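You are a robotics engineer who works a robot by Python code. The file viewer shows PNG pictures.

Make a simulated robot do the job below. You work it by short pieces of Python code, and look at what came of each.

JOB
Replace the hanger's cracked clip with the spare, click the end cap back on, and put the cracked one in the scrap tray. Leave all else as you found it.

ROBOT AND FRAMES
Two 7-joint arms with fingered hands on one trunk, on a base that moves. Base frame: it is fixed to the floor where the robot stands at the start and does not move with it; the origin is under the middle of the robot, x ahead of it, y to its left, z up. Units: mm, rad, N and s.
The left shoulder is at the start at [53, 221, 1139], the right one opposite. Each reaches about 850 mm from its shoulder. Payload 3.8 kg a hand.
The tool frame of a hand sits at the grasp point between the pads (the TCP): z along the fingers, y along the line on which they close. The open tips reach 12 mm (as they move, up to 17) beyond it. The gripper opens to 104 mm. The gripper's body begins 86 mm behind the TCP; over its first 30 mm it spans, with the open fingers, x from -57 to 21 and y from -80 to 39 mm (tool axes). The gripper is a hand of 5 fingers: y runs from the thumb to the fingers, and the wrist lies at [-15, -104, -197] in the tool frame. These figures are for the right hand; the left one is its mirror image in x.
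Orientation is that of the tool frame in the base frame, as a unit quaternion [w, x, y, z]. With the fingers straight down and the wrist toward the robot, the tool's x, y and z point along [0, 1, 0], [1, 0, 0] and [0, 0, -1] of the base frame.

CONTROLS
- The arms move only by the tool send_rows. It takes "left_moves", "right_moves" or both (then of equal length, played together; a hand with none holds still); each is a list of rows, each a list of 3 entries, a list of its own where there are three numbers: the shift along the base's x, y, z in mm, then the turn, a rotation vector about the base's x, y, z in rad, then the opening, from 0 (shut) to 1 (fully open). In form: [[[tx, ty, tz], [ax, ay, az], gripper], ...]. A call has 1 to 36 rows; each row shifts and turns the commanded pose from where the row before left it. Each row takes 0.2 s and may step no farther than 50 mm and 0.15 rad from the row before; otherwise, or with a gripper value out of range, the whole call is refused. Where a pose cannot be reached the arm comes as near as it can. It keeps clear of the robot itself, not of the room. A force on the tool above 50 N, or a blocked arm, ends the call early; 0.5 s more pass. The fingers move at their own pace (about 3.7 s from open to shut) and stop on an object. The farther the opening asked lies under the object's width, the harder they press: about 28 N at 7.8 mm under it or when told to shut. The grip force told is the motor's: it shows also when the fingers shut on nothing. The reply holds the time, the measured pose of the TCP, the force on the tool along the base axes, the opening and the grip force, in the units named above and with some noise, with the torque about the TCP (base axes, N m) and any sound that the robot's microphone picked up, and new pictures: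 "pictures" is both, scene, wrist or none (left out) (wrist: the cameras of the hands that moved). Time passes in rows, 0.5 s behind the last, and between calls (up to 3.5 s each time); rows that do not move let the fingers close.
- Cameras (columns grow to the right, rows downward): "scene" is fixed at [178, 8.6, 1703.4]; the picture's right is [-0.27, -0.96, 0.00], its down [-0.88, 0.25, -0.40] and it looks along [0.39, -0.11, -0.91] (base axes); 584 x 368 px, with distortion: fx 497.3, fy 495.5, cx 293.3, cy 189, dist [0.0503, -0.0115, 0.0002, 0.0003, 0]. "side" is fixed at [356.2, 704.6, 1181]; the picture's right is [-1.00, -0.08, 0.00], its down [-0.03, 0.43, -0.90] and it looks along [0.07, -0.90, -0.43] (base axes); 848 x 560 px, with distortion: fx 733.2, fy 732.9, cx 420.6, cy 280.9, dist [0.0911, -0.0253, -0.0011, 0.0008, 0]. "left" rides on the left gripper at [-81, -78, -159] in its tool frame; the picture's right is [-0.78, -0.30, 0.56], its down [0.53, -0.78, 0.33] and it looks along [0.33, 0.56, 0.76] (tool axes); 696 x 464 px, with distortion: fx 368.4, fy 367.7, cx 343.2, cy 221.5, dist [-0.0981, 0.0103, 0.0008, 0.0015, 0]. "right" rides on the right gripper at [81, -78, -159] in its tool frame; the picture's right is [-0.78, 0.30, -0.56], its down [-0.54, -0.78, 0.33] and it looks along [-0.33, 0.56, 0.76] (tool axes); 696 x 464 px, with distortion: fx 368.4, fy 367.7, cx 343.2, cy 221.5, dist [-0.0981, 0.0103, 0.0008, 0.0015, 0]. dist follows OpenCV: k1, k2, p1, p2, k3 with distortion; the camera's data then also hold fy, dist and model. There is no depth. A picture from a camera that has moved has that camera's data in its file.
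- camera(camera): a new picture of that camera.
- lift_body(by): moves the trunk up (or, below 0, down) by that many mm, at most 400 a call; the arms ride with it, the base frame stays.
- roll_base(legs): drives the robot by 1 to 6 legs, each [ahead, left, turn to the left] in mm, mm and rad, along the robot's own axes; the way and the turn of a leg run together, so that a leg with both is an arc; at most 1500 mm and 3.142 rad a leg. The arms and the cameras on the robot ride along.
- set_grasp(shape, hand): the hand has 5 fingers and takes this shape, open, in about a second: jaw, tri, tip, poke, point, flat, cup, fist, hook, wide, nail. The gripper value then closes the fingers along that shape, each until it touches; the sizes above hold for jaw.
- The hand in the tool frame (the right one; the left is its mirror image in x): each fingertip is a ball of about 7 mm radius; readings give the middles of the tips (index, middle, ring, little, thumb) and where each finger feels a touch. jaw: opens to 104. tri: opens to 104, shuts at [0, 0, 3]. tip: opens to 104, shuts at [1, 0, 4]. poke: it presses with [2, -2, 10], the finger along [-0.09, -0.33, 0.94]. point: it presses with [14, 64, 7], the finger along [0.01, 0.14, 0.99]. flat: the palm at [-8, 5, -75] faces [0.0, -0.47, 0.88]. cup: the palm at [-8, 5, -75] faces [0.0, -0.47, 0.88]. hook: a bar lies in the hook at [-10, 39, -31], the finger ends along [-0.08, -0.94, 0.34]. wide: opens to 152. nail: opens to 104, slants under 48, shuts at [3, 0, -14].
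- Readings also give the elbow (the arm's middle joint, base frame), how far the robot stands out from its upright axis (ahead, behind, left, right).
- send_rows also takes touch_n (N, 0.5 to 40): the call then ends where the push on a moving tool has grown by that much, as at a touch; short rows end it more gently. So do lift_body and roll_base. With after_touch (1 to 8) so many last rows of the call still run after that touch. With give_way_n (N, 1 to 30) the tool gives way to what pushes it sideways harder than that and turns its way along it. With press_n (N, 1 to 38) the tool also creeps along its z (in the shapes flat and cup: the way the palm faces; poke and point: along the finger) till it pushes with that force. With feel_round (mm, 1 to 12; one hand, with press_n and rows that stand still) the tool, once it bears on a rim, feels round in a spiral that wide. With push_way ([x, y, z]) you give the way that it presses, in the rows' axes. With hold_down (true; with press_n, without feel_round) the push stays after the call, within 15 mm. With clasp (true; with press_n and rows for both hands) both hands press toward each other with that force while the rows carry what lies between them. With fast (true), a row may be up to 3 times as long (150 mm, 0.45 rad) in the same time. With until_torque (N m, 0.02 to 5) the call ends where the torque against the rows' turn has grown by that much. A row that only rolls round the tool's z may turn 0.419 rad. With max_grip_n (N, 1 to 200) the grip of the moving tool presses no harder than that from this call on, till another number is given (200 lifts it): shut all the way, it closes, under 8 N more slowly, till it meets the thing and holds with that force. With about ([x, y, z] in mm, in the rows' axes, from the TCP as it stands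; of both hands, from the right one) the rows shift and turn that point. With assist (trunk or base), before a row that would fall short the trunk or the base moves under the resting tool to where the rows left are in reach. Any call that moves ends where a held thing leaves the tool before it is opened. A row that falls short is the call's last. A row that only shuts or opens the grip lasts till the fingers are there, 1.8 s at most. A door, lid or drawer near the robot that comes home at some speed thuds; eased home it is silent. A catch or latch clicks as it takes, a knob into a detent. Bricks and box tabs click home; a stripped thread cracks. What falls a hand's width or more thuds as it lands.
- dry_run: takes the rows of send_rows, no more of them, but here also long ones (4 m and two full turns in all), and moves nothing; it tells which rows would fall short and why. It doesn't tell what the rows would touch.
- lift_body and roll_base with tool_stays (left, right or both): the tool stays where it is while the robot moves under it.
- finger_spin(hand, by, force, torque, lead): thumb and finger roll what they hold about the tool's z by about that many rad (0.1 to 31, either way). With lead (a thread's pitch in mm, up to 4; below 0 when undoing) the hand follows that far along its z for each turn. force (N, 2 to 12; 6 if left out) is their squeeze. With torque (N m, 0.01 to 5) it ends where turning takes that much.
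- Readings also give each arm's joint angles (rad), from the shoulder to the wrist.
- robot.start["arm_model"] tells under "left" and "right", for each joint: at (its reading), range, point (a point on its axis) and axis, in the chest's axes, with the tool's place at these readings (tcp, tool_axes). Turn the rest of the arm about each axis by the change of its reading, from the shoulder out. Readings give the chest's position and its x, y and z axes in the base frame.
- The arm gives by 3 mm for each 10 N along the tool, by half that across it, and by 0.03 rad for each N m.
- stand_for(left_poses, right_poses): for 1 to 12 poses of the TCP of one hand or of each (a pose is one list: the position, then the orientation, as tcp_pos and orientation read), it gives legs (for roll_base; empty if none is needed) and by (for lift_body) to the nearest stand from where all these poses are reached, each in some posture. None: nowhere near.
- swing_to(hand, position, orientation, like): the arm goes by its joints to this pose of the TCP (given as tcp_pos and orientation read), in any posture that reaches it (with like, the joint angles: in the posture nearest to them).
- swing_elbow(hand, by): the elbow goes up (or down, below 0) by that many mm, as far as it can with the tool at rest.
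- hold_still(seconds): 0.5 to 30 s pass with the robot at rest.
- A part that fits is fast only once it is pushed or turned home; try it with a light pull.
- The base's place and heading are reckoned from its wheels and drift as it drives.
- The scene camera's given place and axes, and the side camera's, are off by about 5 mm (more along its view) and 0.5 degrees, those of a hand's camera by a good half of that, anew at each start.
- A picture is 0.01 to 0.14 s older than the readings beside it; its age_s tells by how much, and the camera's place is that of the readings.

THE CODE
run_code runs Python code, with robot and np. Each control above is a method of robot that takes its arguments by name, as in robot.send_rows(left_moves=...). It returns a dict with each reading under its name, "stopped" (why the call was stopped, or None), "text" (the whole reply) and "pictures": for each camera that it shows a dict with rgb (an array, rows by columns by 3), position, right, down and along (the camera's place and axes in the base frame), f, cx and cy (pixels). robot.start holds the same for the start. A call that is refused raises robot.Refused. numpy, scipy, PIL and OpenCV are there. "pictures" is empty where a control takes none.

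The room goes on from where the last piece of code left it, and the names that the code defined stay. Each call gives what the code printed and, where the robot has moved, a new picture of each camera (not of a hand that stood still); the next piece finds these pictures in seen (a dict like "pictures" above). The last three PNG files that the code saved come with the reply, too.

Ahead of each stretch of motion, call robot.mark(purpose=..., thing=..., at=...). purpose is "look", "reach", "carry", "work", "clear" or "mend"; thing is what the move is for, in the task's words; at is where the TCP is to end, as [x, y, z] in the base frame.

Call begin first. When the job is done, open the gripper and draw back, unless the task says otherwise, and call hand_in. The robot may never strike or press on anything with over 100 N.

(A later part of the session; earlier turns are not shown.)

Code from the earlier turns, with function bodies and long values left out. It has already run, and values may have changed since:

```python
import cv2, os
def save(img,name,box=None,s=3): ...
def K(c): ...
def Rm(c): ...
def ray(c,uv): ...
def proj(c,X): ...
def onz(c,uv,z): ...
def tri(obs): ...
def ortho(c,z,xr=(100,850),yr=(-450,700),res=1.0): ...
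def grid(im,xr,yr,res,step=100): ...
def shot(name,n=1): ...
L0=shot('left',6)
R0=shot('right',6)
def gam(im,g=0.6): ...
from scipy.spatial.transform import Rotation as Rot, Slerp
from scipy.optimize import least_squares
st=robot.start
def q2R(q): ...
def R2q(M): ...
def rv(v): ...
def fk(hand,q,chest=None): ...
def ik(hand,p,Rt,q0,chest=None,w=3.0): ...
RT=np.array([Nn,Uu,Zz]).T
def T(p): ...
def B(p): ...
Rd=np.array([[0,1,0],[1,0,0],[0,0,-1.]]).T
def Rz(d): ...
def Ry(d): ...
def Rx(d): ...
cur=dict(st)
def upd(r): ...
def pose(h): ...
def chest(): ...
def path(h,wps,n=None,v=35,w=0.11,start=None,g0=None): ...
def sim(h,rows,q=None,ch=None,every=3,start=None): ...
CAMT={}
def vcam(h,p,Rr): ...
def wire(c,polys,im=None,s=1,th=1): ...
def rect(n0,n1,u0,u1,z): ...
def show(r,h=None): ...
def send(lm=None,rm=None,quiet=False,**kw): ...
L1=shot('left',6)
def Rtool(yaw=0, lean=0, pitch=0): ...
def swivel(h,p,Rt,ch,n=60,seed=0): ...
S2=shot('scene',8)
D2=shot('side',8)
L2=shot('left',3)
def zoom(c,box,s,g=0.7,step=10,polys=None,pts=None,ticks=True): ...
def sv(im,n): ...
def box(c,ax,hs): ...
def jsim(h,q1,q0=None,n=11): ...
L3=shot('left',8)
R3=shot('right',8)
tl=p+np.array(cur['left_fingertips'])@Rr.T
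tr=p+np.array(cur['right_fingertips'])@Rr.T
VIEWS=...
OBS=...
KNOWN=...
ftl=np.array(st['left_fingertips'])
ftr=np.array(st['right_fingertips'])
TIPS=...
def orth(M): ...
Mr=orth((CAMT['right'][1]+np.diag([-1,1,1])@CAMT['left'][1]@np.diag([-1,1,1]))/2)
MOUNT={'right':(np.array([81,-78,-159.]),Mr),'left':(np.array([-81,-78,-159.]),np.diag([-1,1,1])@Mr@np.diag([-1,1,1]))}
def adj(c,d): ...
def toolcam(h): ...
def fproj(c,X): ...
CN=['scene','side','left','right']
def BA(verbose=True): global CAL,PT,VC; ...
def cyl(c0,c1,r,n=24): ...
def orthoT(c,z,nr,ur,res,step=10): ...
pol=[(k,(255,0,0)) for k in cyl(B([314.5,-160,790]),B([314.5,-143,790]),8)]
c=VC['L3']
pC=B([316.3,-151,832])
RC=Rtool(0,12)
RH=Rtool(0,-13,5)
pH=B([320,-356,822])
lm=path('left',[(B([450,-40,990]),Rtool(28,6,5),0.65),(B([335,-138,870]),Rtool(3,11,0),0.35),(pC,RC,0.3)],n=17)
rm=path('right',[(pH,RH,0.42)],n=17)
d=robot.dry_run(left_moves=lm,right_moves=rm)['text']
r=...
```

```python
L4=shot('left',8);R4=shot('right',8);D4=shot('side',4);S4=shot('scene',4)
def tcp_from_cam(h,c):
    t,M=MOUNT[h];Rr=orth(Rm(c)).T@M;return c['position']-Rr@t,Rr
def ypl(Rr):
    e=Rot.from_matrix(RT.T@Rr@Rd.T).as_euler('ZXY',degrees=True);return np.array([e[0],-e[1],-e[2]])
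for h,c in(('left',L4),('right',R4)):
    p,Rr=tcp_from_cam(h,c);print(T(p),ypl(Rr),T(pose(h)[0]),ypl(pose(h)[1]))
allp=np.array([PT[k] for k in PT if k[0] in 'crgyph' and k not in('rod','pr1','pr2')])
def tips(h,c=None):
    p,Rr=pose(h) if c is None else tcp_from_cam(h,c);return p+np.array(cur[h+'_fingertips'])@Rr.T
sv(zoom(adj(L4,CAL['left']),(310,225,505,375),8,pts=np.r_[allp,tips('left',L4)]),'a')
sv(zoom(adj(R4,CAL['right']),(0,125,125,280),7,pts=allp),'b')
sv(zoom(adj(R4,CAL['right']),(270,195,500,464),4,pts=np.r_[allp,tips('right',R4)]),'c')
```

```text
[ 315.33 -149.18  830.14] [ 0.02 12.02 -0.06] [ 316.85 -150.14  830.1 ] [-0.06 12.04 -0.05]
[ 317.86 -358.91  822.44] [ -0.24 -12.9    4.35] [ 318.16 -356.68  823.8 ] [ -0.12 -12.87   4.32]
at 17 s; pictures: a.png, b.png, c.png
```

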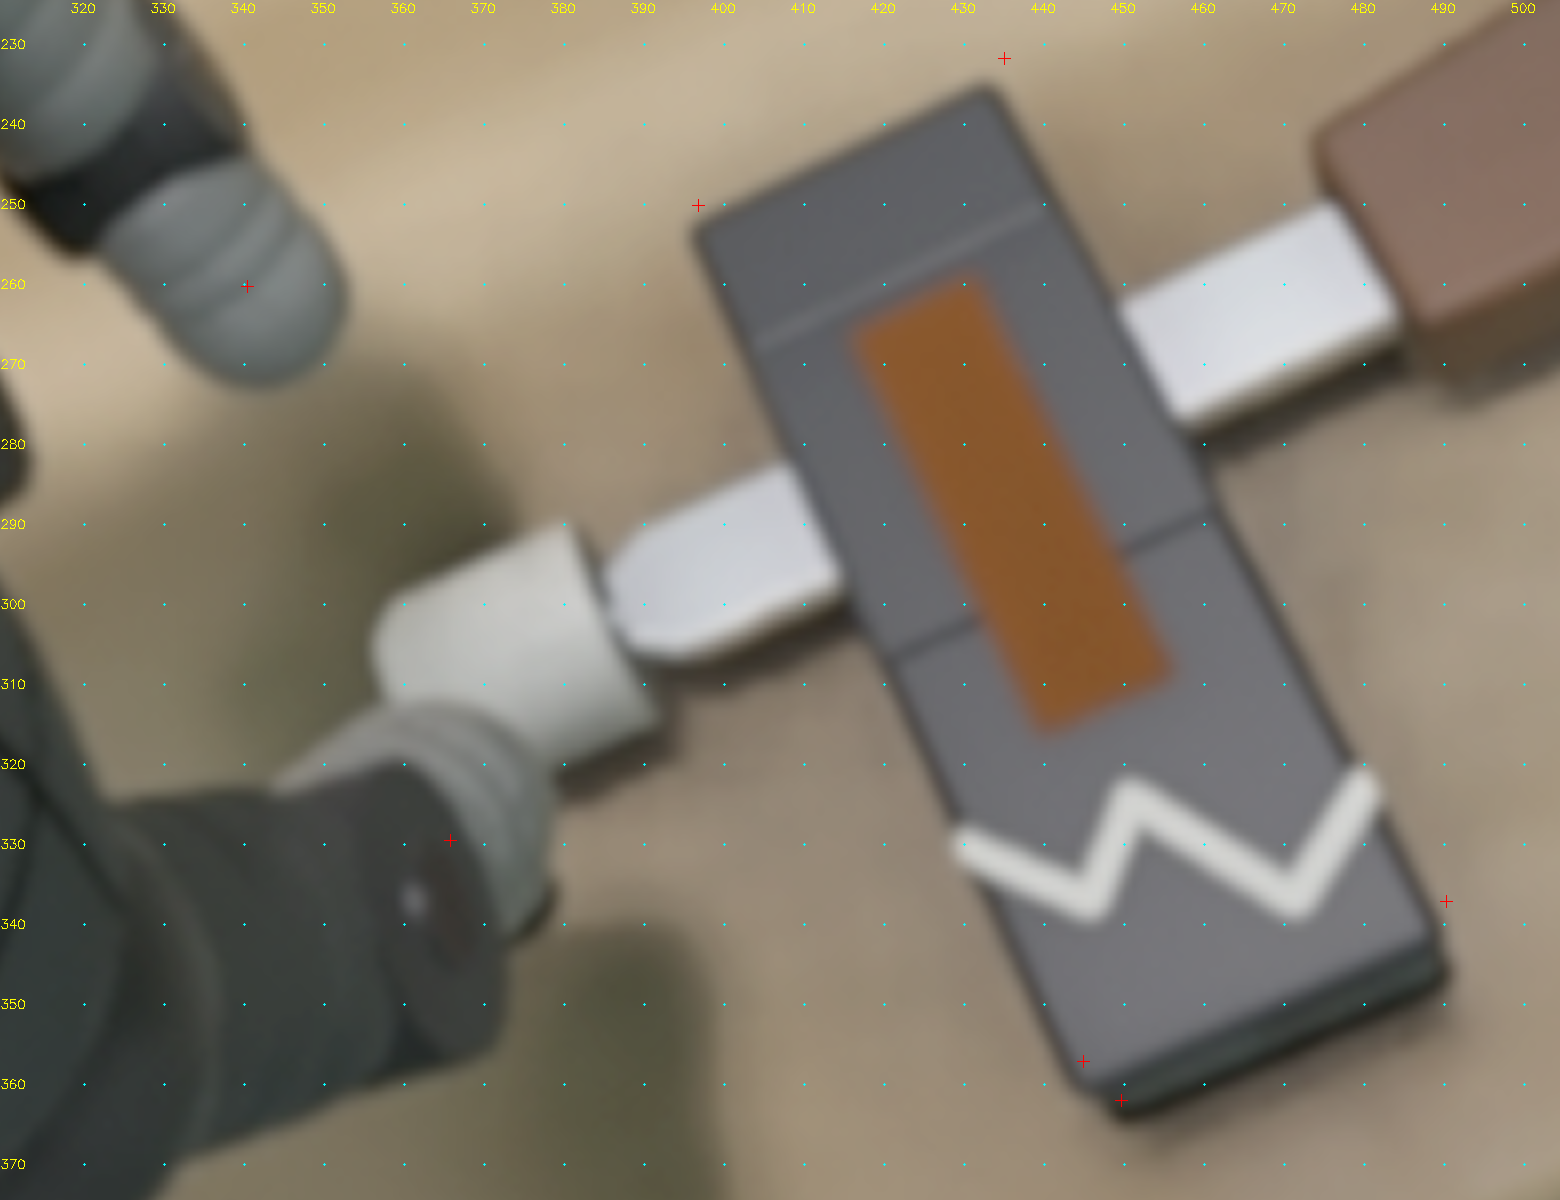

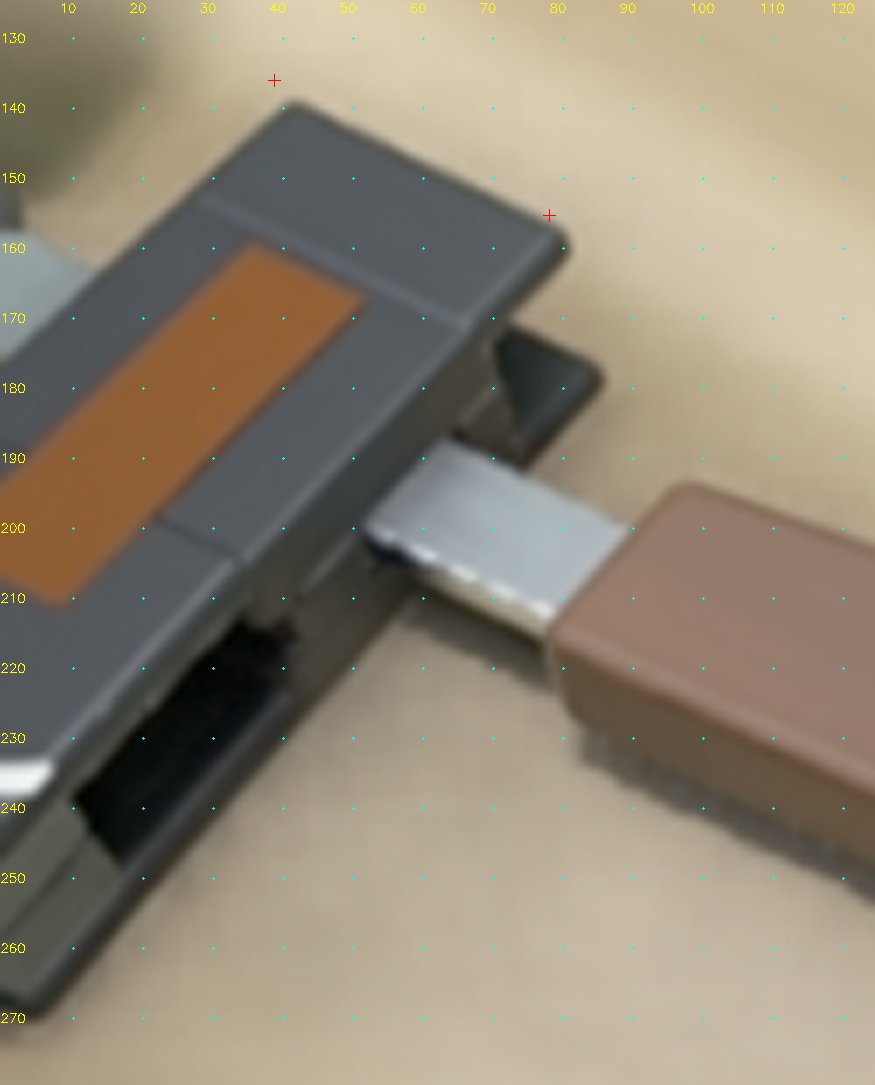

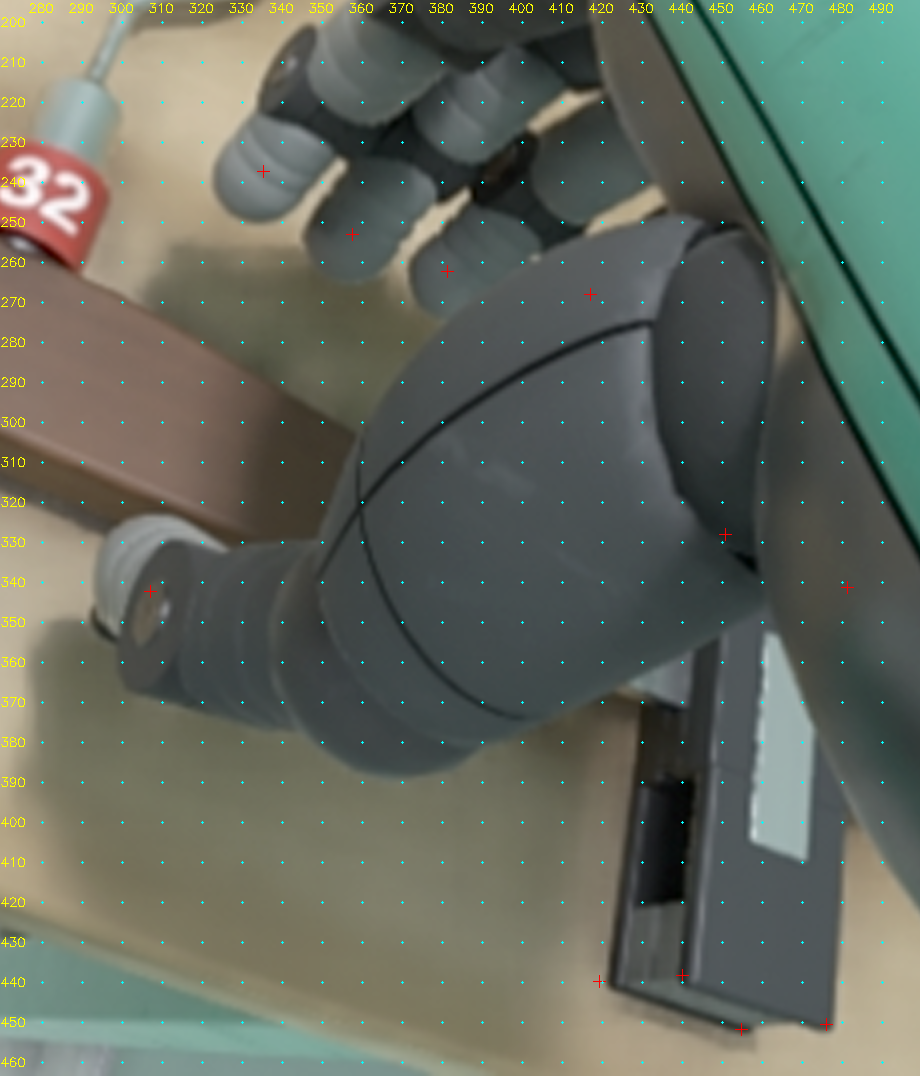

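```python
for i in range(4):
    c=robot.camera(camera='left')['pictures']['left'];print(c['position'],c['along']*100)
print(r['pictures'].keys(),seen['left']['position'])
VIEWS['L4']=('left',L4);VIEWS['R4']=('right',R4)
for k,uv in{'cHR':(433.3,234.3),'cHL':(395.5,253),'cJL':(443.7,360.5),'cJR':(489.2,341),'cJLb':(449,365.3),'hook':(514.5,96)}.items():
    if k!='hook': OBS[k]['L4']=uv
for k,uv in{'cHL':(41.7,138.6),'cHR':(80.7,158),'rJR':(477.3,452),'rJL':(441.7,440),'rJLb':(421.5,441.3),'rJRb':(456,452.7)}.items(): OBS[k]['R4']=uv
f4l=np.array(cur['left_fingertips']);f4r=np.array(cur['right_fingertips'])
TIPS+=[('left',f4l[0],(341,261.3)),('right',f4r[0],(334.4,238.2)),('right',f4r[1],(357.5,253.5))]
BA()
```

```text
[ 297.4  -78.2 1002.6] [ 43.32  38.55 -81.47]
[ 297.4  -78.2 1002.6] [ 43.32  38.55 -81.47]
[ 297.4  -78.2 1002.6] [ 43.32  38.55 -81.47]
[ 297.4  -78.2 1002.6] [ 43.32  38.55 -81.47]
dict_keys([]) [ 297.4  -78.2 1002.6]
cost 31.998747749266922 120
scene [ 0.29 -1.99  1.49] [ 0.88 -0.54 -0.51]
side [-0.95 -0.73  4.29] [0.39 0.05 0.01]
left [ 0.18 -0.66  1.47] [ 0.11 -0.09  0.11]
right [3.89 1.38 0.93] [ 0.07 -0.03 -0.11]
R0 [-0.07  0.71  0.2 ] [0.12 0.02 0.05]
R3 [-0.2  -0.47  0.25] [-0.11  0.01 -0.01]
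L0 [ 0.12 -0.41 -0.48] [-0.04 -0.02  0.05]
L1 [-0.28  0.03  0.06] [ 0.    0.08 -0.04]
L3 [ 0.12 -0.04 -0.04] [-0.01 -0.03  0.01]
L4 [ 0.47 -0.66  0.16] [-0.09 -0.06  0.01]
R4 [-0.54 -0.5  -0.48] [-0.06  0.11 -0.03]
cHR [ 337.92 -203.43  800.09] {'D': [-0.0, 0.2], 'S': [0.0, -0.2], 'R3': [-0.1, -0.1], 'L4': [0.4, 0.2], 'R4': [-0.0, -0.2]}
cHL [ 338.22 -178.19  799.79] {'D': [-0.4, -0.1], 'S': [-0.3, -0.2], 'R3': [-0.1, 0.2], 'L4': [0.0, -0.1], 'R4': [-0.2, 0.1]}
cJL [ 270.96 -178.13  799.6 ] {'D': [-0.0, 0.0], 'S': [-0.0, -0.0], 'R3': [-0.0, 0.0], 'L4': [0.0, 0.0]}
cJR [ 270.97 -203.2   799.4 ] {'D': [-0.1, 0.2], 'S': [0.2, -0.1], 'R3': [-0.3, 0.2], 'L4': [-0.0, -0.2]}
cJLb [ 270.69 -177.88  779.45] {'D': [0.4, -0.1], 'R3': [0.2, 0.1], 'L4': [-0.2, -0.0]}
rHL [ 337.07 -449.53  800.  ] {'R0': [-0.1, 0.1], 'S': [-0.0, -0.2], 'D': [-0.1, -0.1]}
rHR [ 337.37 -474.91  799.27] {'R0': [-0.1, -0.0], 'R3': [0.0, 0.3], 'S': [-0.2, 0.1], 'D': [-0.4, -0.1]}
rJR [ 270.21 -474.59  799.41] {'R0': [-0.1, 0.3], 'R3': [0.0, -0.2], 'S': [-0.0, 0.3], 'D': [-0.1, -0.2], 'R4': [0.1, -0.0]}
rJL [ 270.3  -449.57  799.6 ] {'R0': [0.3, -0.1], 'R3': [-0.3, 0.2], 'D': [0.0, -0.1], 'R4': [0.0, -0.1]}
rJLb [ 270.24 -449.72  778.95] {'R0': [0.2, 0.0], 'R3': [0.2, -0.1], 'D': [0.2, -0.2], 'R4': [-0.3, -0.0]}
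rJRb [ 270.05 -474.86  779.59] {'R0': [-0.1, 0.0], 'R3': [-0.0, -0.3], 'R4': [0.1, 0.2]}
green [ 570.33 -212.5   794.41] {'R3': [0.4, 0.3], 'S': [-0.3, 0.2], 'D': [0.2, -0.0], 'L0': [-0.3, 0.0]}
yellow [ 570.48 -299.33  794.27] {'R3': [-0.1, 0.3], 'S': [-0.0, 0.2], 'D': [0.0, -0.1], 'L0': [-0.2, -0.1]}
pin [ 545.39 -366.67  798.22] {'R3': [0.1, -0.1], 'S': [-0.0, 0.2], 'D': [-0.2, -0.0], 'L0': [0.1, 0.1]}
hook [ 417.71 -304.68  784.25] {'R3': [0.0, -1.8], 'S': [0.5, 0.2], 'D': [0.2, 0.9], 'L0': [0.5, -0.1]}
tcorner [ 255.19 -561.72  776.87] {'S': [0.3, -0.2], 'D': [0.1, 0.0], 'R0': [-0.1, -0.1]}
rod [475.37  79.97 931.37] {'L3': [0.0, -0.0], 'D': [0.1, 0.0], 'S': [-0.0, -0.3]}
kit [504.55  45.75 788.29] {'L3': [0.0, 0.0], 'D': [-0.0, -0.0], 'S': [-0.1, 0.1]}
sJ1 [534.87 354.02 805.89] {'L1': [-0.1, 0.0], 'L3': [0.1, -0.1]}
sJ2 [512.83 345.69 804.34] {'L1': [0.1, -0.0], 'L3': [-0.1, 0.1]}
pr1 [465.2  316.61 992.45] {'D': [0.0, -0.0], 'L1': [0.1, -0.0]}
pr2 [464.89 346.37 991.43] {'D': [-0.1, 0.0], 'L1': [-0.3, 0.0]}
[[0.6, -0.4], [-0.3, -0.6], [1.0, -1.0], [-1.5, 1.1], [-0.0, -0.1], [-0.1, 0.3]]
[[0.6, 0.2], [-0.7, 0.1], [0.7, 1.1], [-0.2, -0.1], [-0.3, 1.8], [1.2, 0.8], [-0.5, -0.1], [-0.5, -0.5], [0.9, -0.5], [0.1, 0.0]]
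at 17 s; pictures: none, as the robot has not moved
```

```python
def tcp_vis(h,c):
    tc=adj(toolcam(h),CAL[h]);Rr=orth(Rm(c)).T@Rm(tc);return c['position']-Rr@tc['position'],Rr
for h,v in(('left','L4'),('right','R4')):
    p,Rr=tcp_vis(h,VC[v]);print(T(p),ypl(Rr));print(T(p+np.array(cur[h+'_fingertips'])@Rr.T))
c=VC['L4']
print('cap rim',T(onz(c,(380.8,289.3),786)),T(onz(c,(392.3,314.8),793)),'cap end',T(onz(c,(356,306),790)))
print('bar',[T(onz(c,p,791.5)) for p in[(449.3,262.8),(475.8,249.5),(484,263.3),(456.8,277),(408,282),(414.6,296.8)]])
pol=[(k,(255,0,0)) for k in cyl(B([316,-160.8,789.5]),B([316,-145.5,789.5]),7.7)]
sv(np.hstack([zoom(VC['R3'],(0,185,55,240),10,polys=pol),zoom(VC['D'],(460,295,500,350),10,polys=pol),zoom(VC['L4'],(345,280,410,335),10,polys=pol)]),'b')
```

```text
[ 315.99 -150.16  830.12] [-0.04 12.09 -0.01]
[[ 335.79 -150.88  825.87]
 [ 312.01 -131.09  874.72]
 [ 309.22 -114.01  879.96]
 [ 308.43 -101.82  882.46]
 [ 293.99 -151.6   826.65]]
[ 317.88 -357.71  822.79] [ -0.19 -13.02   4.36]
[[ 347.6  -351.9   822.57]
 [ 346.73 -368.1   818.96]
 [ 348.03 -383.59  818.88]
 [ 348.89 -402.67  827.72]
 [ 287.82 -356.25  817.35]]
cap rim [ 326.64 -159.12  786.  ] [ 306.4  -161.04  793.  ] cap end [ 321.97 -141.4   790.  ]
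bar [array([ 321.  , -204.01,  791.5 ]), array([ 321.34, -221.16,  791.5 ]), array([ 311.66, -221.2 ,  791.5 ]), array([ 311.22, -203.98,  791.5 ]), array([ 321.21, -177.09,  791.5 ]), array([ 311.16, -177.07,  791.5 ])]
at 17 s; pictures: b.png
```

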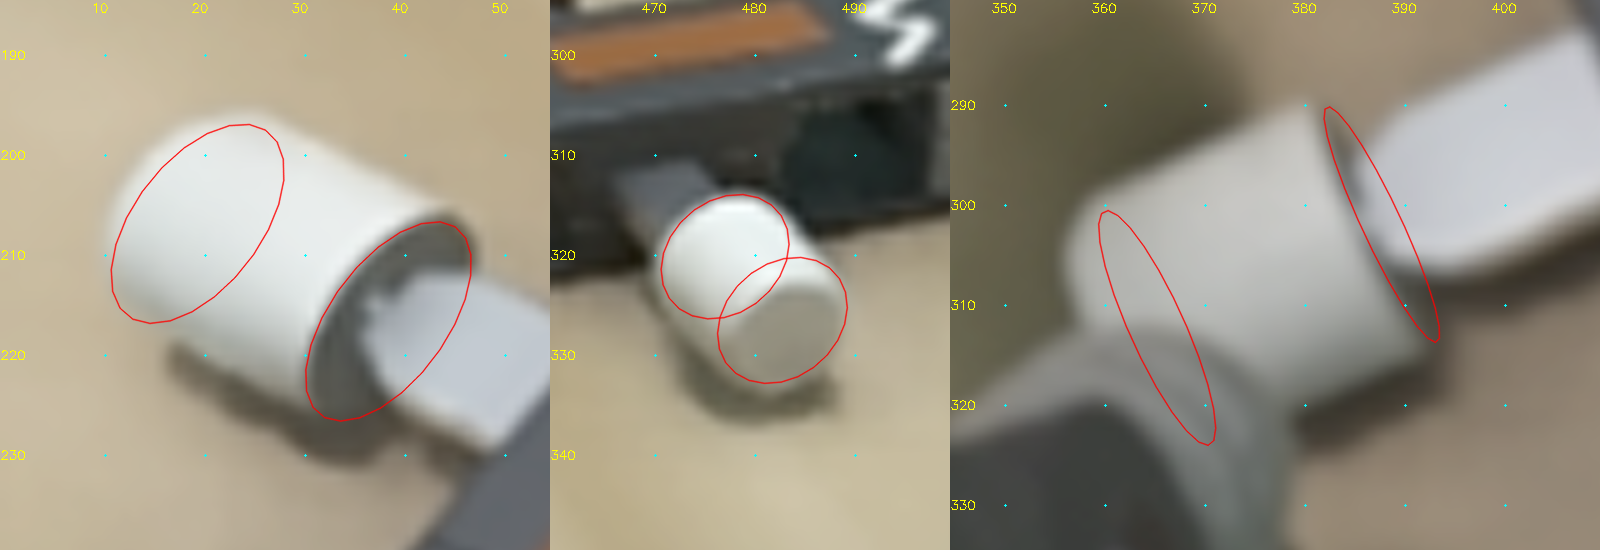

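```python
def rel(d,n,g,rot=(0,0,0),g0=None):
    wt=np.minimum(1,np.minimum(np.arange(1,n+1),np.arange(n,0,-1))/2.);wt=wt/wt.sum();cs=np.cumsum(wt)
    return [[(B(d)*k).tolist(),(B(np.radians(rot))*k).tolist(),float(g if g0 is None else np.clip(g0+(g-g0)*s,0,1))] for k,s in zip(wt,cs)]
def still(n,g): return [[[0,0,0],[0,0,0],g] for i in range(n)]
SKIP=('trunk','robot x','stands','chest','left joints','right joints')
def brief(r,hs=('left','right')):
    upd(r);print('stopped:',r['stopped'],'t',r.get('time_s'))
    for h in hs:
        if h+'_tcp_pos' not in r: continue
        p,Rr=pose(h);print(h,'T',T(p),'ypl',ypl(Rr),'F',T(r[h+'_contact_force']),'M',T(r[h+'_wrist_torque']),'open',r[h+'_opening'],'grip',r[h+'_grasp_force'],'elb',T(r[h+'_elbow']).round())
    std=('tcp_pos','orientation','contact_force','wrist_torque','opening','grasp_force','shape','fingertips','joint angles','elbow')
    for k,v in r.items():
        if k in('pictures','text','stopped','time_s') or k.startswith(SKIP) or k.split('_',1)[-1] in std: continue
        print('  ',k,':',v)
    return r
robot.mark(purpose='reach',thing='the hanger',at=B([320.4,-357.7,794.3]).tolist())
r=brief(send(rm=rel([2.5,0,-28.5],5,0.42,rot=(0,2.8,0)),touch_n=5,quiet=True));print(T(tips('right')))
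if r['stopped'] is None:
    r=brief(send(rm=still(3,0.0),quiet=True));print(T(tips('right')))
```

```text
stopped: None t 18.8
left T [ 316.89 -150.05  830.5 ] ypl [-0.07 12.13  0.01] F [-0.45 -0.01 -0.1 ] M [0.02 0.   0.  ] open 30.2 grip 0.1 elb [147. 225. 975.]
right T [ 321.36 -357.16  794.3 ] ypl [ -0.74 -12.88   1.91] F [-0.18  0.08 -0.3 ] M [-0.02 -0.02  0.03] open 43.2 grip 0.1 elb [-112. -363. 1015.]
[[ 351.04 -351.36  792.83]
 [ 349.34 -367.22  789.14]
 [ 351.31 -383.06  789.2 ]
 [ 352.54 -402.12  798.03]
 [ 291.1  -355.71  790.12]]
stopped: None t 20.6
left T [ 317.03 -150.    830.4 ] ypl [-0.07 12.13  0.01] F [-0.22 -0.01  0.2 ] M [ 0.01 -0.03  0.03] open 30.2 grip 0.1 elb [147. 225. 975.]
right T [ 321.31 -357.25  794.4 ] ypl [ -0.85 -12.81   1.8 ] F [0.24 0.77 0.6 ] M [0.04 0.01 0.01] open 18.4 grip 27.6 elb [-112. -360. 1018.]
   left_mean force : [-0.05, 0.01, -0.06]
   right_mean force : [0.33, 0.13, 0.96]
   right_touch : [[7.3, 14.9, 3.7], [-10.9, 11.5, 2.8], [-27.6, 9.5, 2.4], None, [0.9, -13.0, 3.5]]
[[ 340.95 -349.4   792.88]
 [ 338.04 -367.43  789.81]
 [ 334.59 -384.75  789.04]
 [ 334.86 -402.07  797.13]
 [ 303.81 -355.89  791.83]]
at 21 s; pictures: scene, right, side
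```

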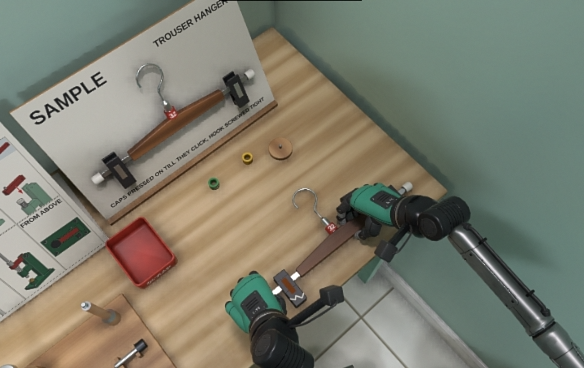

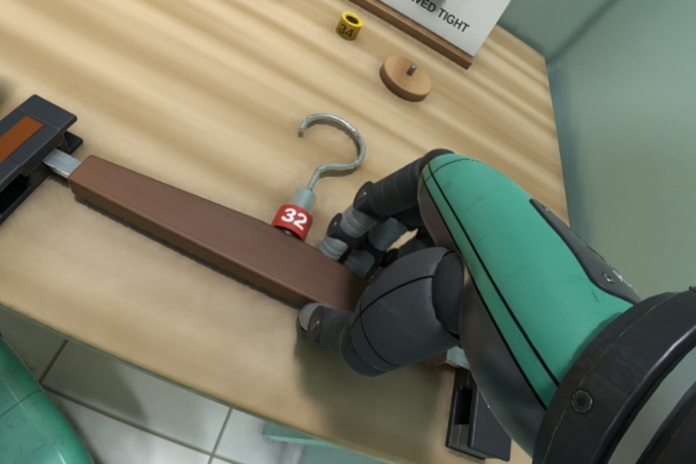

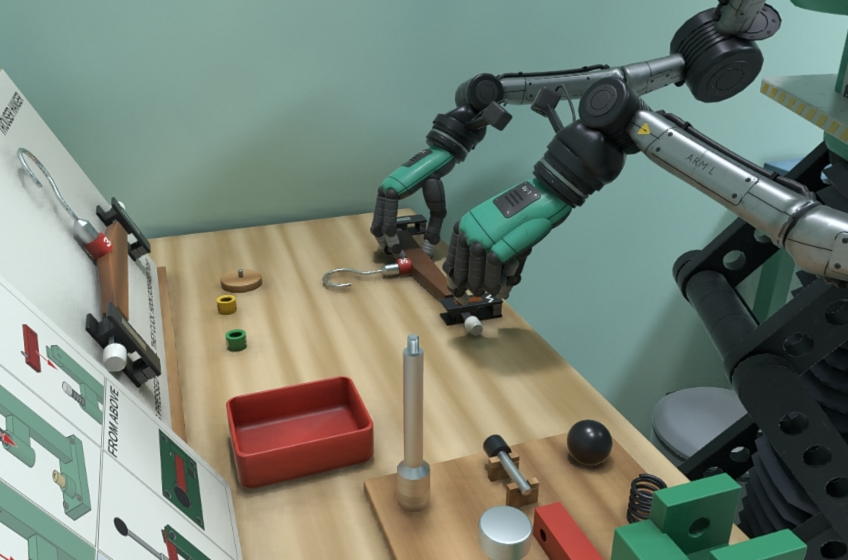

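```python
L5=shot('left',8);R5=shot('right',8);D5=shot('side',6);S5=shot('scene',6)
cL=dict(VC['L4']);cL['rgb']=L5['rgb'];cD=dict(VC['D']);cD['rgb']=D5['rgb'];cS=dict(VC['S']);cS['rgb']=S5['rgb'];cR=adj(R5,CAL['right'])
sv(zoom(cL,(330,205,505,365),7),'a')
sv(zoom(cD,(428,280,516,344),12),'b')
sv(zoom(cR,(0,80,125,235),6),'c')
```

```text
at 21 s; pictures: a.png, b.png, c.png
```

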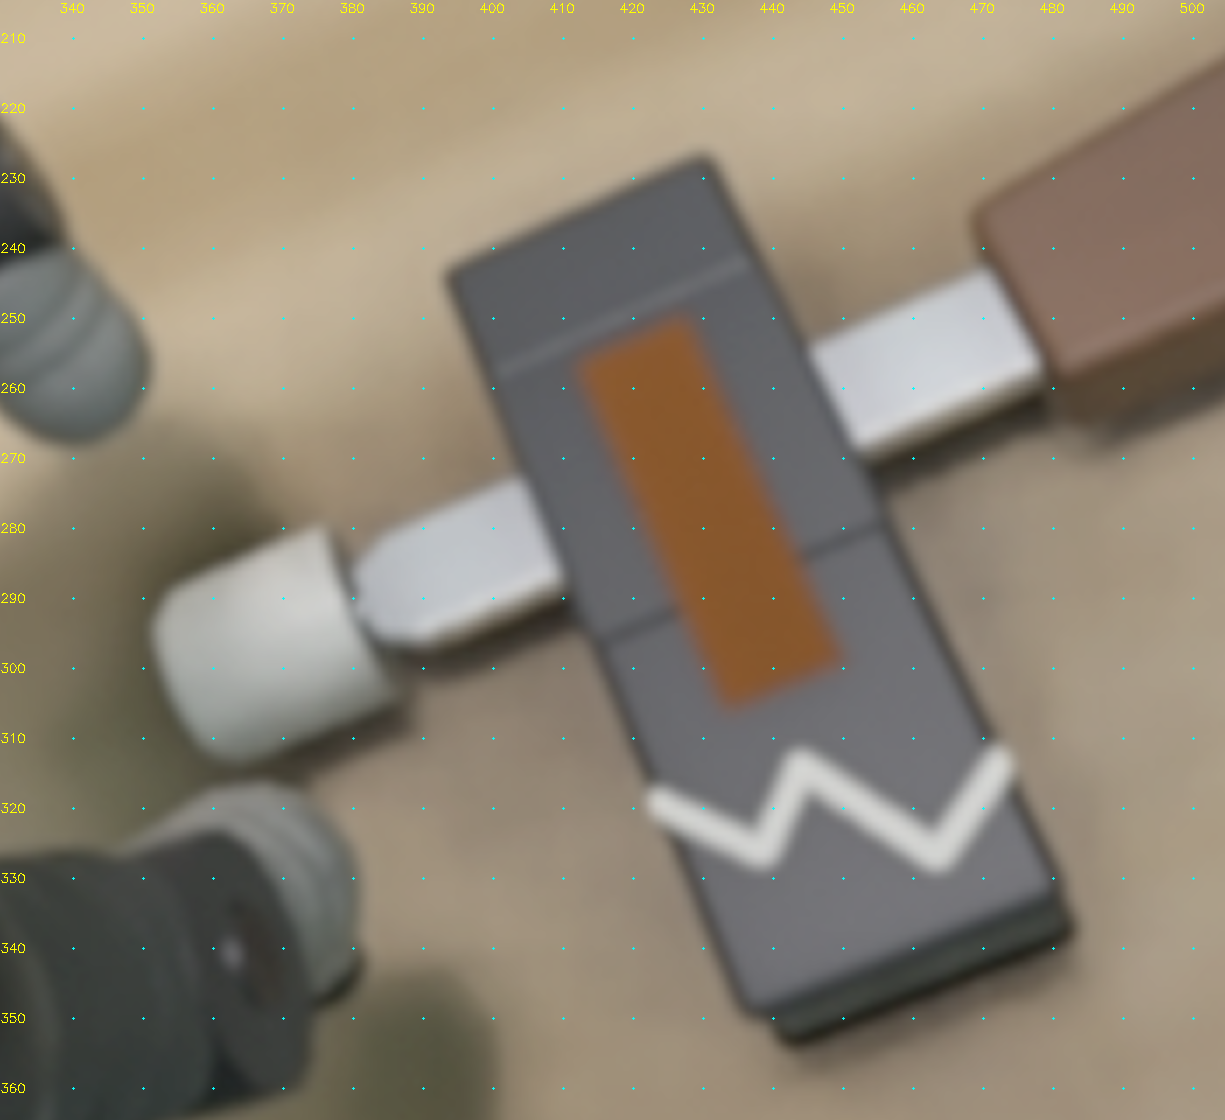

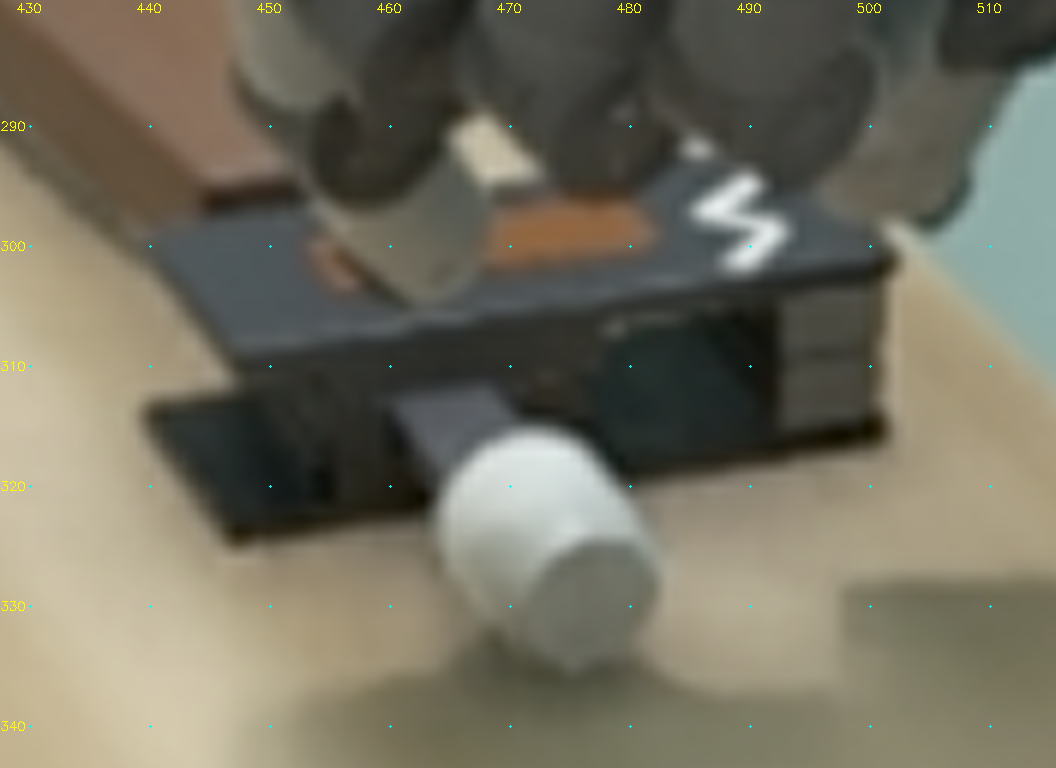

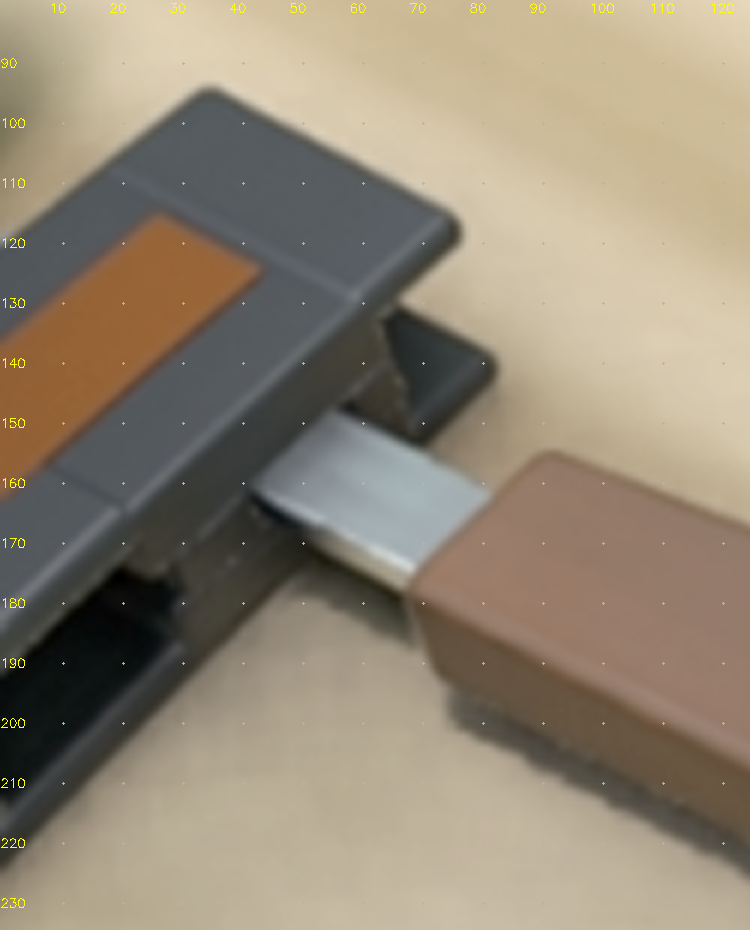

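```python
new={'cHR':((430.6,225.7),None),'cHL':((392.5,243.3),(447,308.7)),'cJL':((435.8,349.3),(502,300.4)),'cJR':((481,331.6),None)}
for k,(a,b) in new.items():
    print(k,T(onz(cL,a,799.7)),T(PT[k]),T(tri([(cL,a),(cD,b)])[0]) if b else '')
print('bar',[T(onz(cL,p,791.5)) for p in[(445.2,254.2),(470.8,242.3),(478.3,256.3),(451.8,268.3),(404.3,272.7),(409.7,287)]])
print('cap rim',T(onz(cL,(376,279.5),786)),T(onz(cL,(386.3,304.3),793)))
print(cur['left_fingertips'])
sv(np.vstack([orthoT(cL,796,(285,375),(-400,-130),0.2),orthoT(cR,796,(285,375),(-400,-130),0.2)]),'a')
```

```text
cHR [ 344.29 -204.31  799.7 ] [ 337.92 -203.43  800.09] 
cHL [ 345.03 -178.92  799.7 ] [ 338.22 -178.19  799.79] [ 344.72 -178.9   800.09]
cJL [ 277.64 -176.75  799.7 ] [ 270.96 -178.13  799.6 ] [ 277.99 -176.92  799.56]
cJR [ 276.64 -201.65  799.7 ] [ 270.97 -203.2   799.4 ] 
bar [array([ 327.02, -204.26,  791.5 ]), array([ 326.76, -220.78,  791.5 ]), array([ 316.92, -220.42,  791.5 ]), array([ 317.27, -203.79,  791.5 ]), array([ 327.65, -177.36,  791.5 ]), array([ 317.91, -176.8 ,  791.5 ])]
cap rim [ 334.06 -158.59  786.  ] [ 313.73 -160.04  793.  ]
[[-0.4, 22.4, 4.1], [9.3, -4.0, -47.6], [24.8, -7.5, -54.8], [36.3, -7.6, -61.3], [0.1, -24.1, 2.7]]
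at 21 s; pictures: a.png
```

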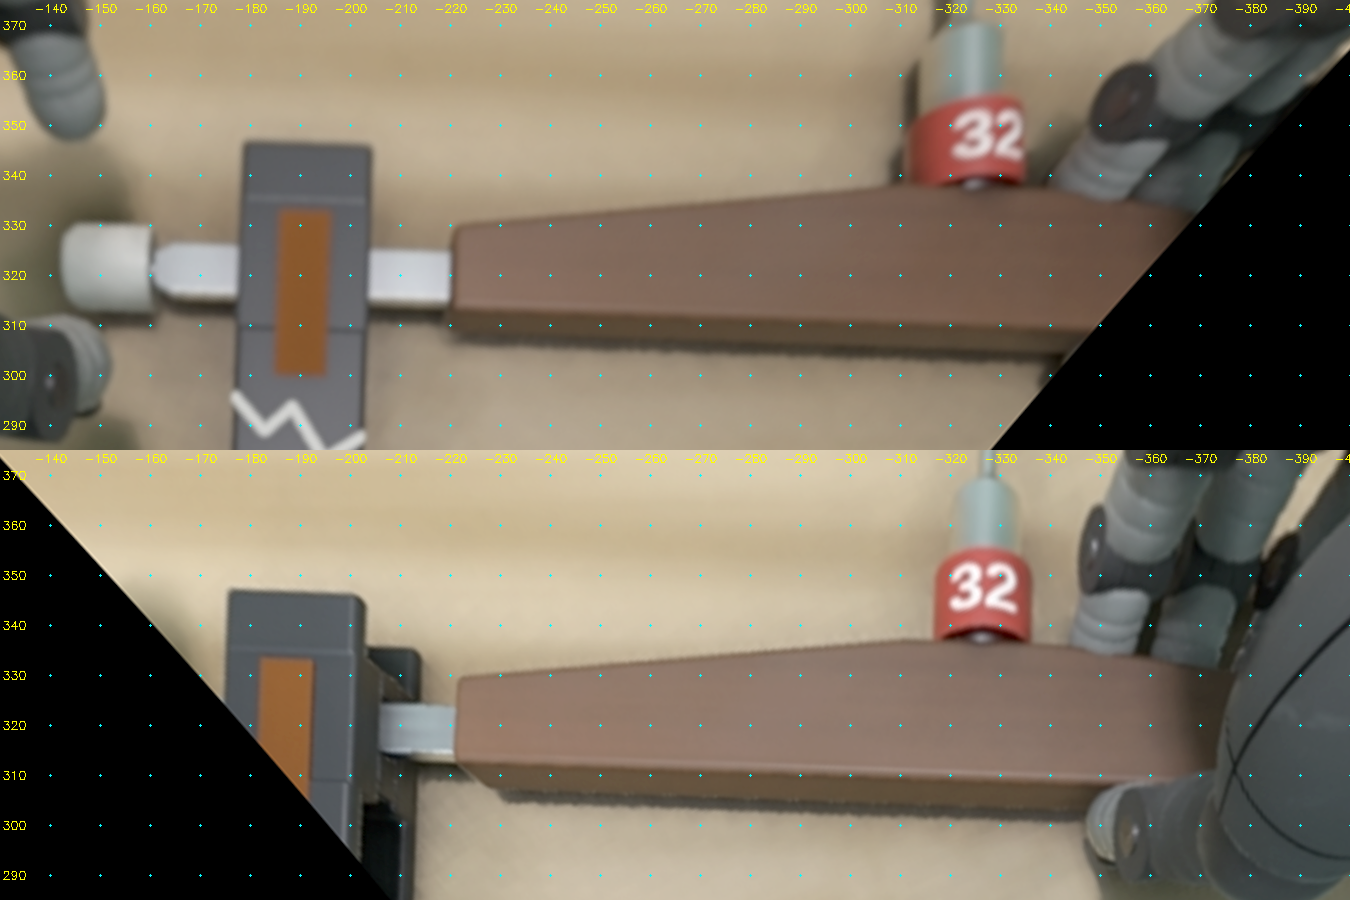

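```python
YH=-1.9;AX=np.array([-np.sin(np.radians(YH)),np.cos(np.radians(YH)),0]);print(AX)
robot.mark(purpose='reach',thing='the end cap',at=B([324.2,-150.4,793.6]).tolist())
rows=rel([8,-0.3,-14],2,0.3,rot=(0,0,YH))+rel([0,0,-22.5],4,0.27)
r=brief(send(lm=rows,touch_n=5,quiet=True));print(T(tips('left')))
def look(n=5,hs=('left','side')):
    o={}
    for h in hs: o[h]=adj(shot(h,n),CAL[h])
    return o
V=look()
pol=[(k,(255,0,0)) for k in cyl(B([323.3,-160,789.5]),B([323.9,-143,789.5]),8.2)]
sv(np.hstack([zoom(V['left'],(300,225,420,365),6,polys=pol,pts=tips('left')),zoom(V['side'],(430,270,530,354),10,polys=pol,pts=tips('left'))]),'a')
V6=V
```

```text
[0.03 1.   0.  ]
stopped: None t 22.6
left T [ 324.95 -150.23  793.4 ] ypl [-2.23 12.06 -0.08] F [-0.74  0.78  0.1 ] M [ 0.    0.01 -0.01] open 30.1 grip 0.0 elb [150. 228. 976.]
right T [ 321.23 -357.43  794.3 ] ypl [ -0.74 -12.88   1.91] F [0.01 0.98 0.9 ] M [0.02 0.   0.02] open 19.0 grip 28.0 elb [-112. -360. 1018.]
   right_touch : [[7.5, 15.1, 4.0], [-9.7, 11.9, 2.5], [-26.9, 10.2, 0.8], None, [0.8, -12.1, 3.5]]
[[ 346.11 -151.66  789.61]
 [ 321.76 -131.05  838.01]
 [ 318.93 -114.26  841.82]
 [ 319.33 -101.66  845.77]
 [ 302.56 -149.57  790.51]]
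at 23 s; pictures: scene, left, side, a.png
```

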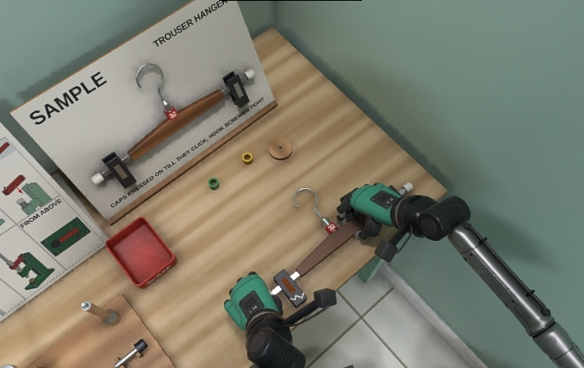

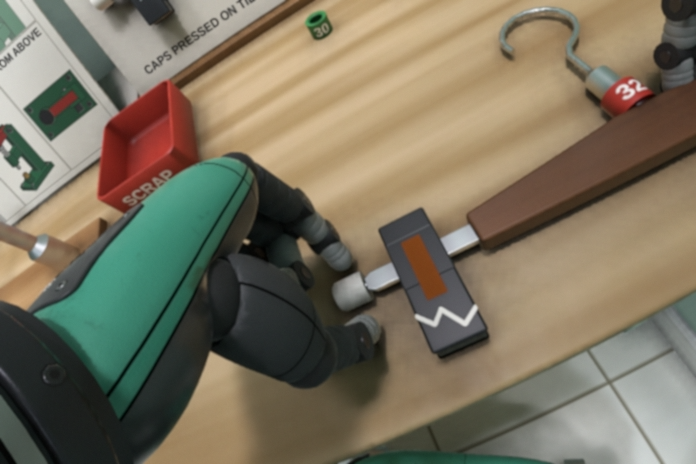

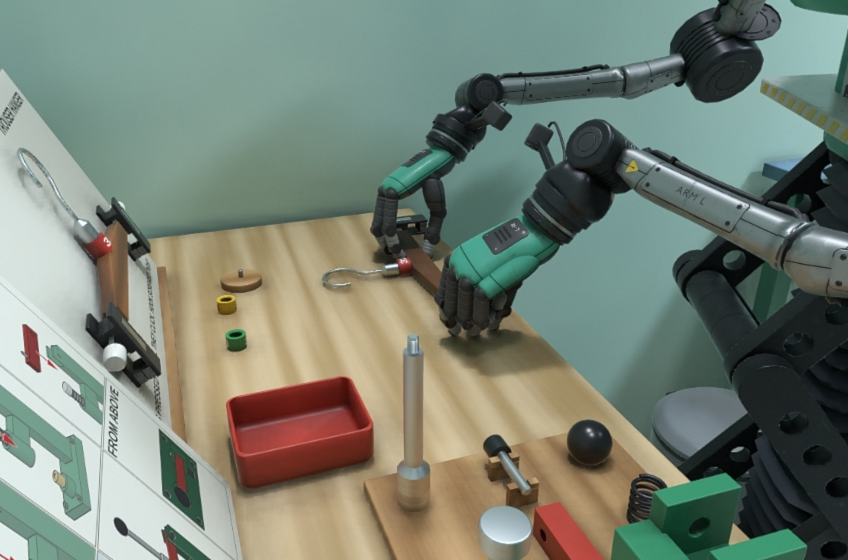

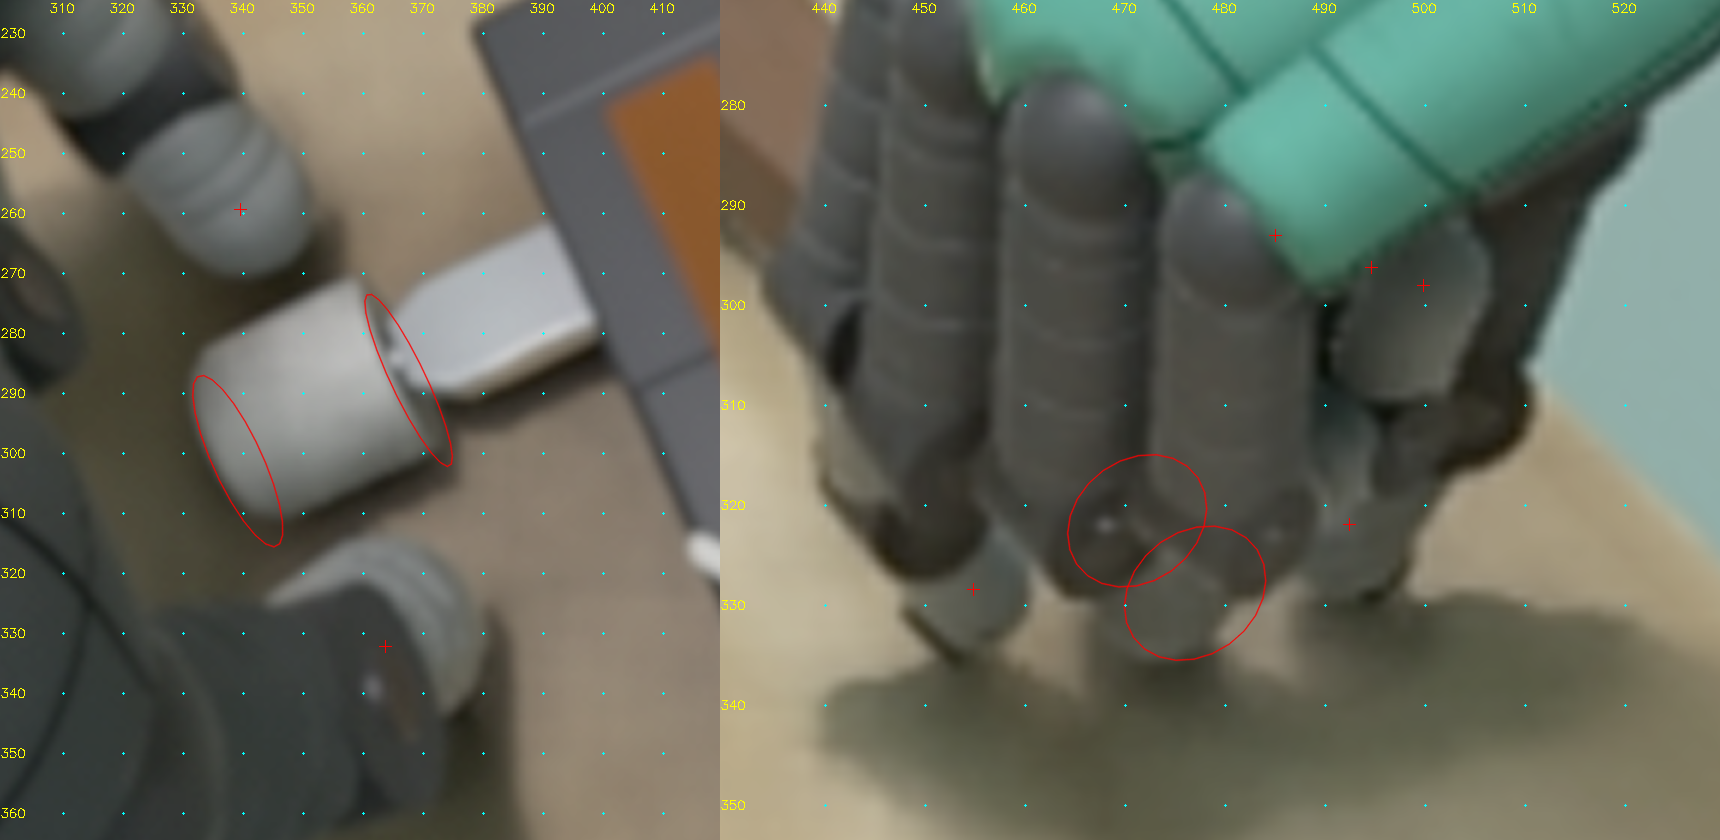

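```python
def shift(a,b,box):
    x0,y0,x1,y1=box;A=cv2.cvtColor(a,cv2.COLOR_RGB2GRAY).astype(np.float32);Bq=cv2.cvtColor(b,cv2.COLOR_RGB2GRAY).astype(np.float32)
    m=14;X0,Y0=max(x0-m,0),max(y0-m,0)
    res=cv2.matchTemplate(Bq[Y0:y1+m,X0:x1+m],A[y0:y1,x0:x1],cv2.TM_CCOEFF_NORMED);_,mx,_,(i,j)=cv2.minMaxLoc(res)
    W=np.array([[1,0,X0+i],[0,1,Y0+j]],np.float32)
    try: _,W=cv2.findTransformECC(A[y0:y1,x0:x1],Bq,W,cv2.MOTION_TRANSLATION,(3,100,1e-6),None,1)
    except Exception as e: pass
    return np.array([W[0,2]-x0,W[1,2]-y0,mx])
R6=shot('right',5)
print(shift(R5['rgb'],R6['rgb'],(62,148,115,205)),shift(R5['rgb'],R6['rgb'],(270,195,320,240)),shift(R5['rgb'],R6['rgb'],(375,50,435,105)))
r=brief(robot.hold_still(seconds=1.0));R7=shot('right',5)
print(shift(R5['rgb'],R7['rgb'],(62,148,115,205)),shift(R5['rgb'],R7['rgb'],(270,195,320,240)),shift(R5['rgb'],R7['rgb'],(375,50,435,105)))
V7=look();print(shift(V6['left']['rgb'],V7['left']['rgb'],(385,215,480,345)))
```

```text
[ 1.33 -0.8   0.99] [0.59 0.15 0.99] [-0.02 -0.37  0.99]
stopped: None t 23.6
left T [ 325.04 -150.05  793.4 ] ypl [-2.23 12.06 -0.08] F [ 0.73 -0.33  0.4 ] M [0.   0.01 0.  ] open 30.1 grip 0.0 elb [150. 228. 976.]
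right T [ 321.23 -357.43  794.3 ] ypl [ -0.74 -12.88   1.91] F [-0.02 -0.76  0.4 ] M [0.01 0.   0.  ] open 19.0 grip 28.2 elb [-112. -360. 1018.]
   left_mean force : [0.37, 0.02, 0.03]
   right_mean force : [0.14, -0.38, 0.56]
   right_touch : [[6.3, 15.1, 4.0], [-10.5, 11.6, 2.7], [-27.2, 9.8, 0.3], None, [0.3, -13.2, 3.4]]
[ 1.19 -0.66  0.99] [0.52 0.17 0.98] [-0.11 -0.42  0.99]
[ 0.44 -0.15  0.99]
at 24 s; pictures: scene, side
```

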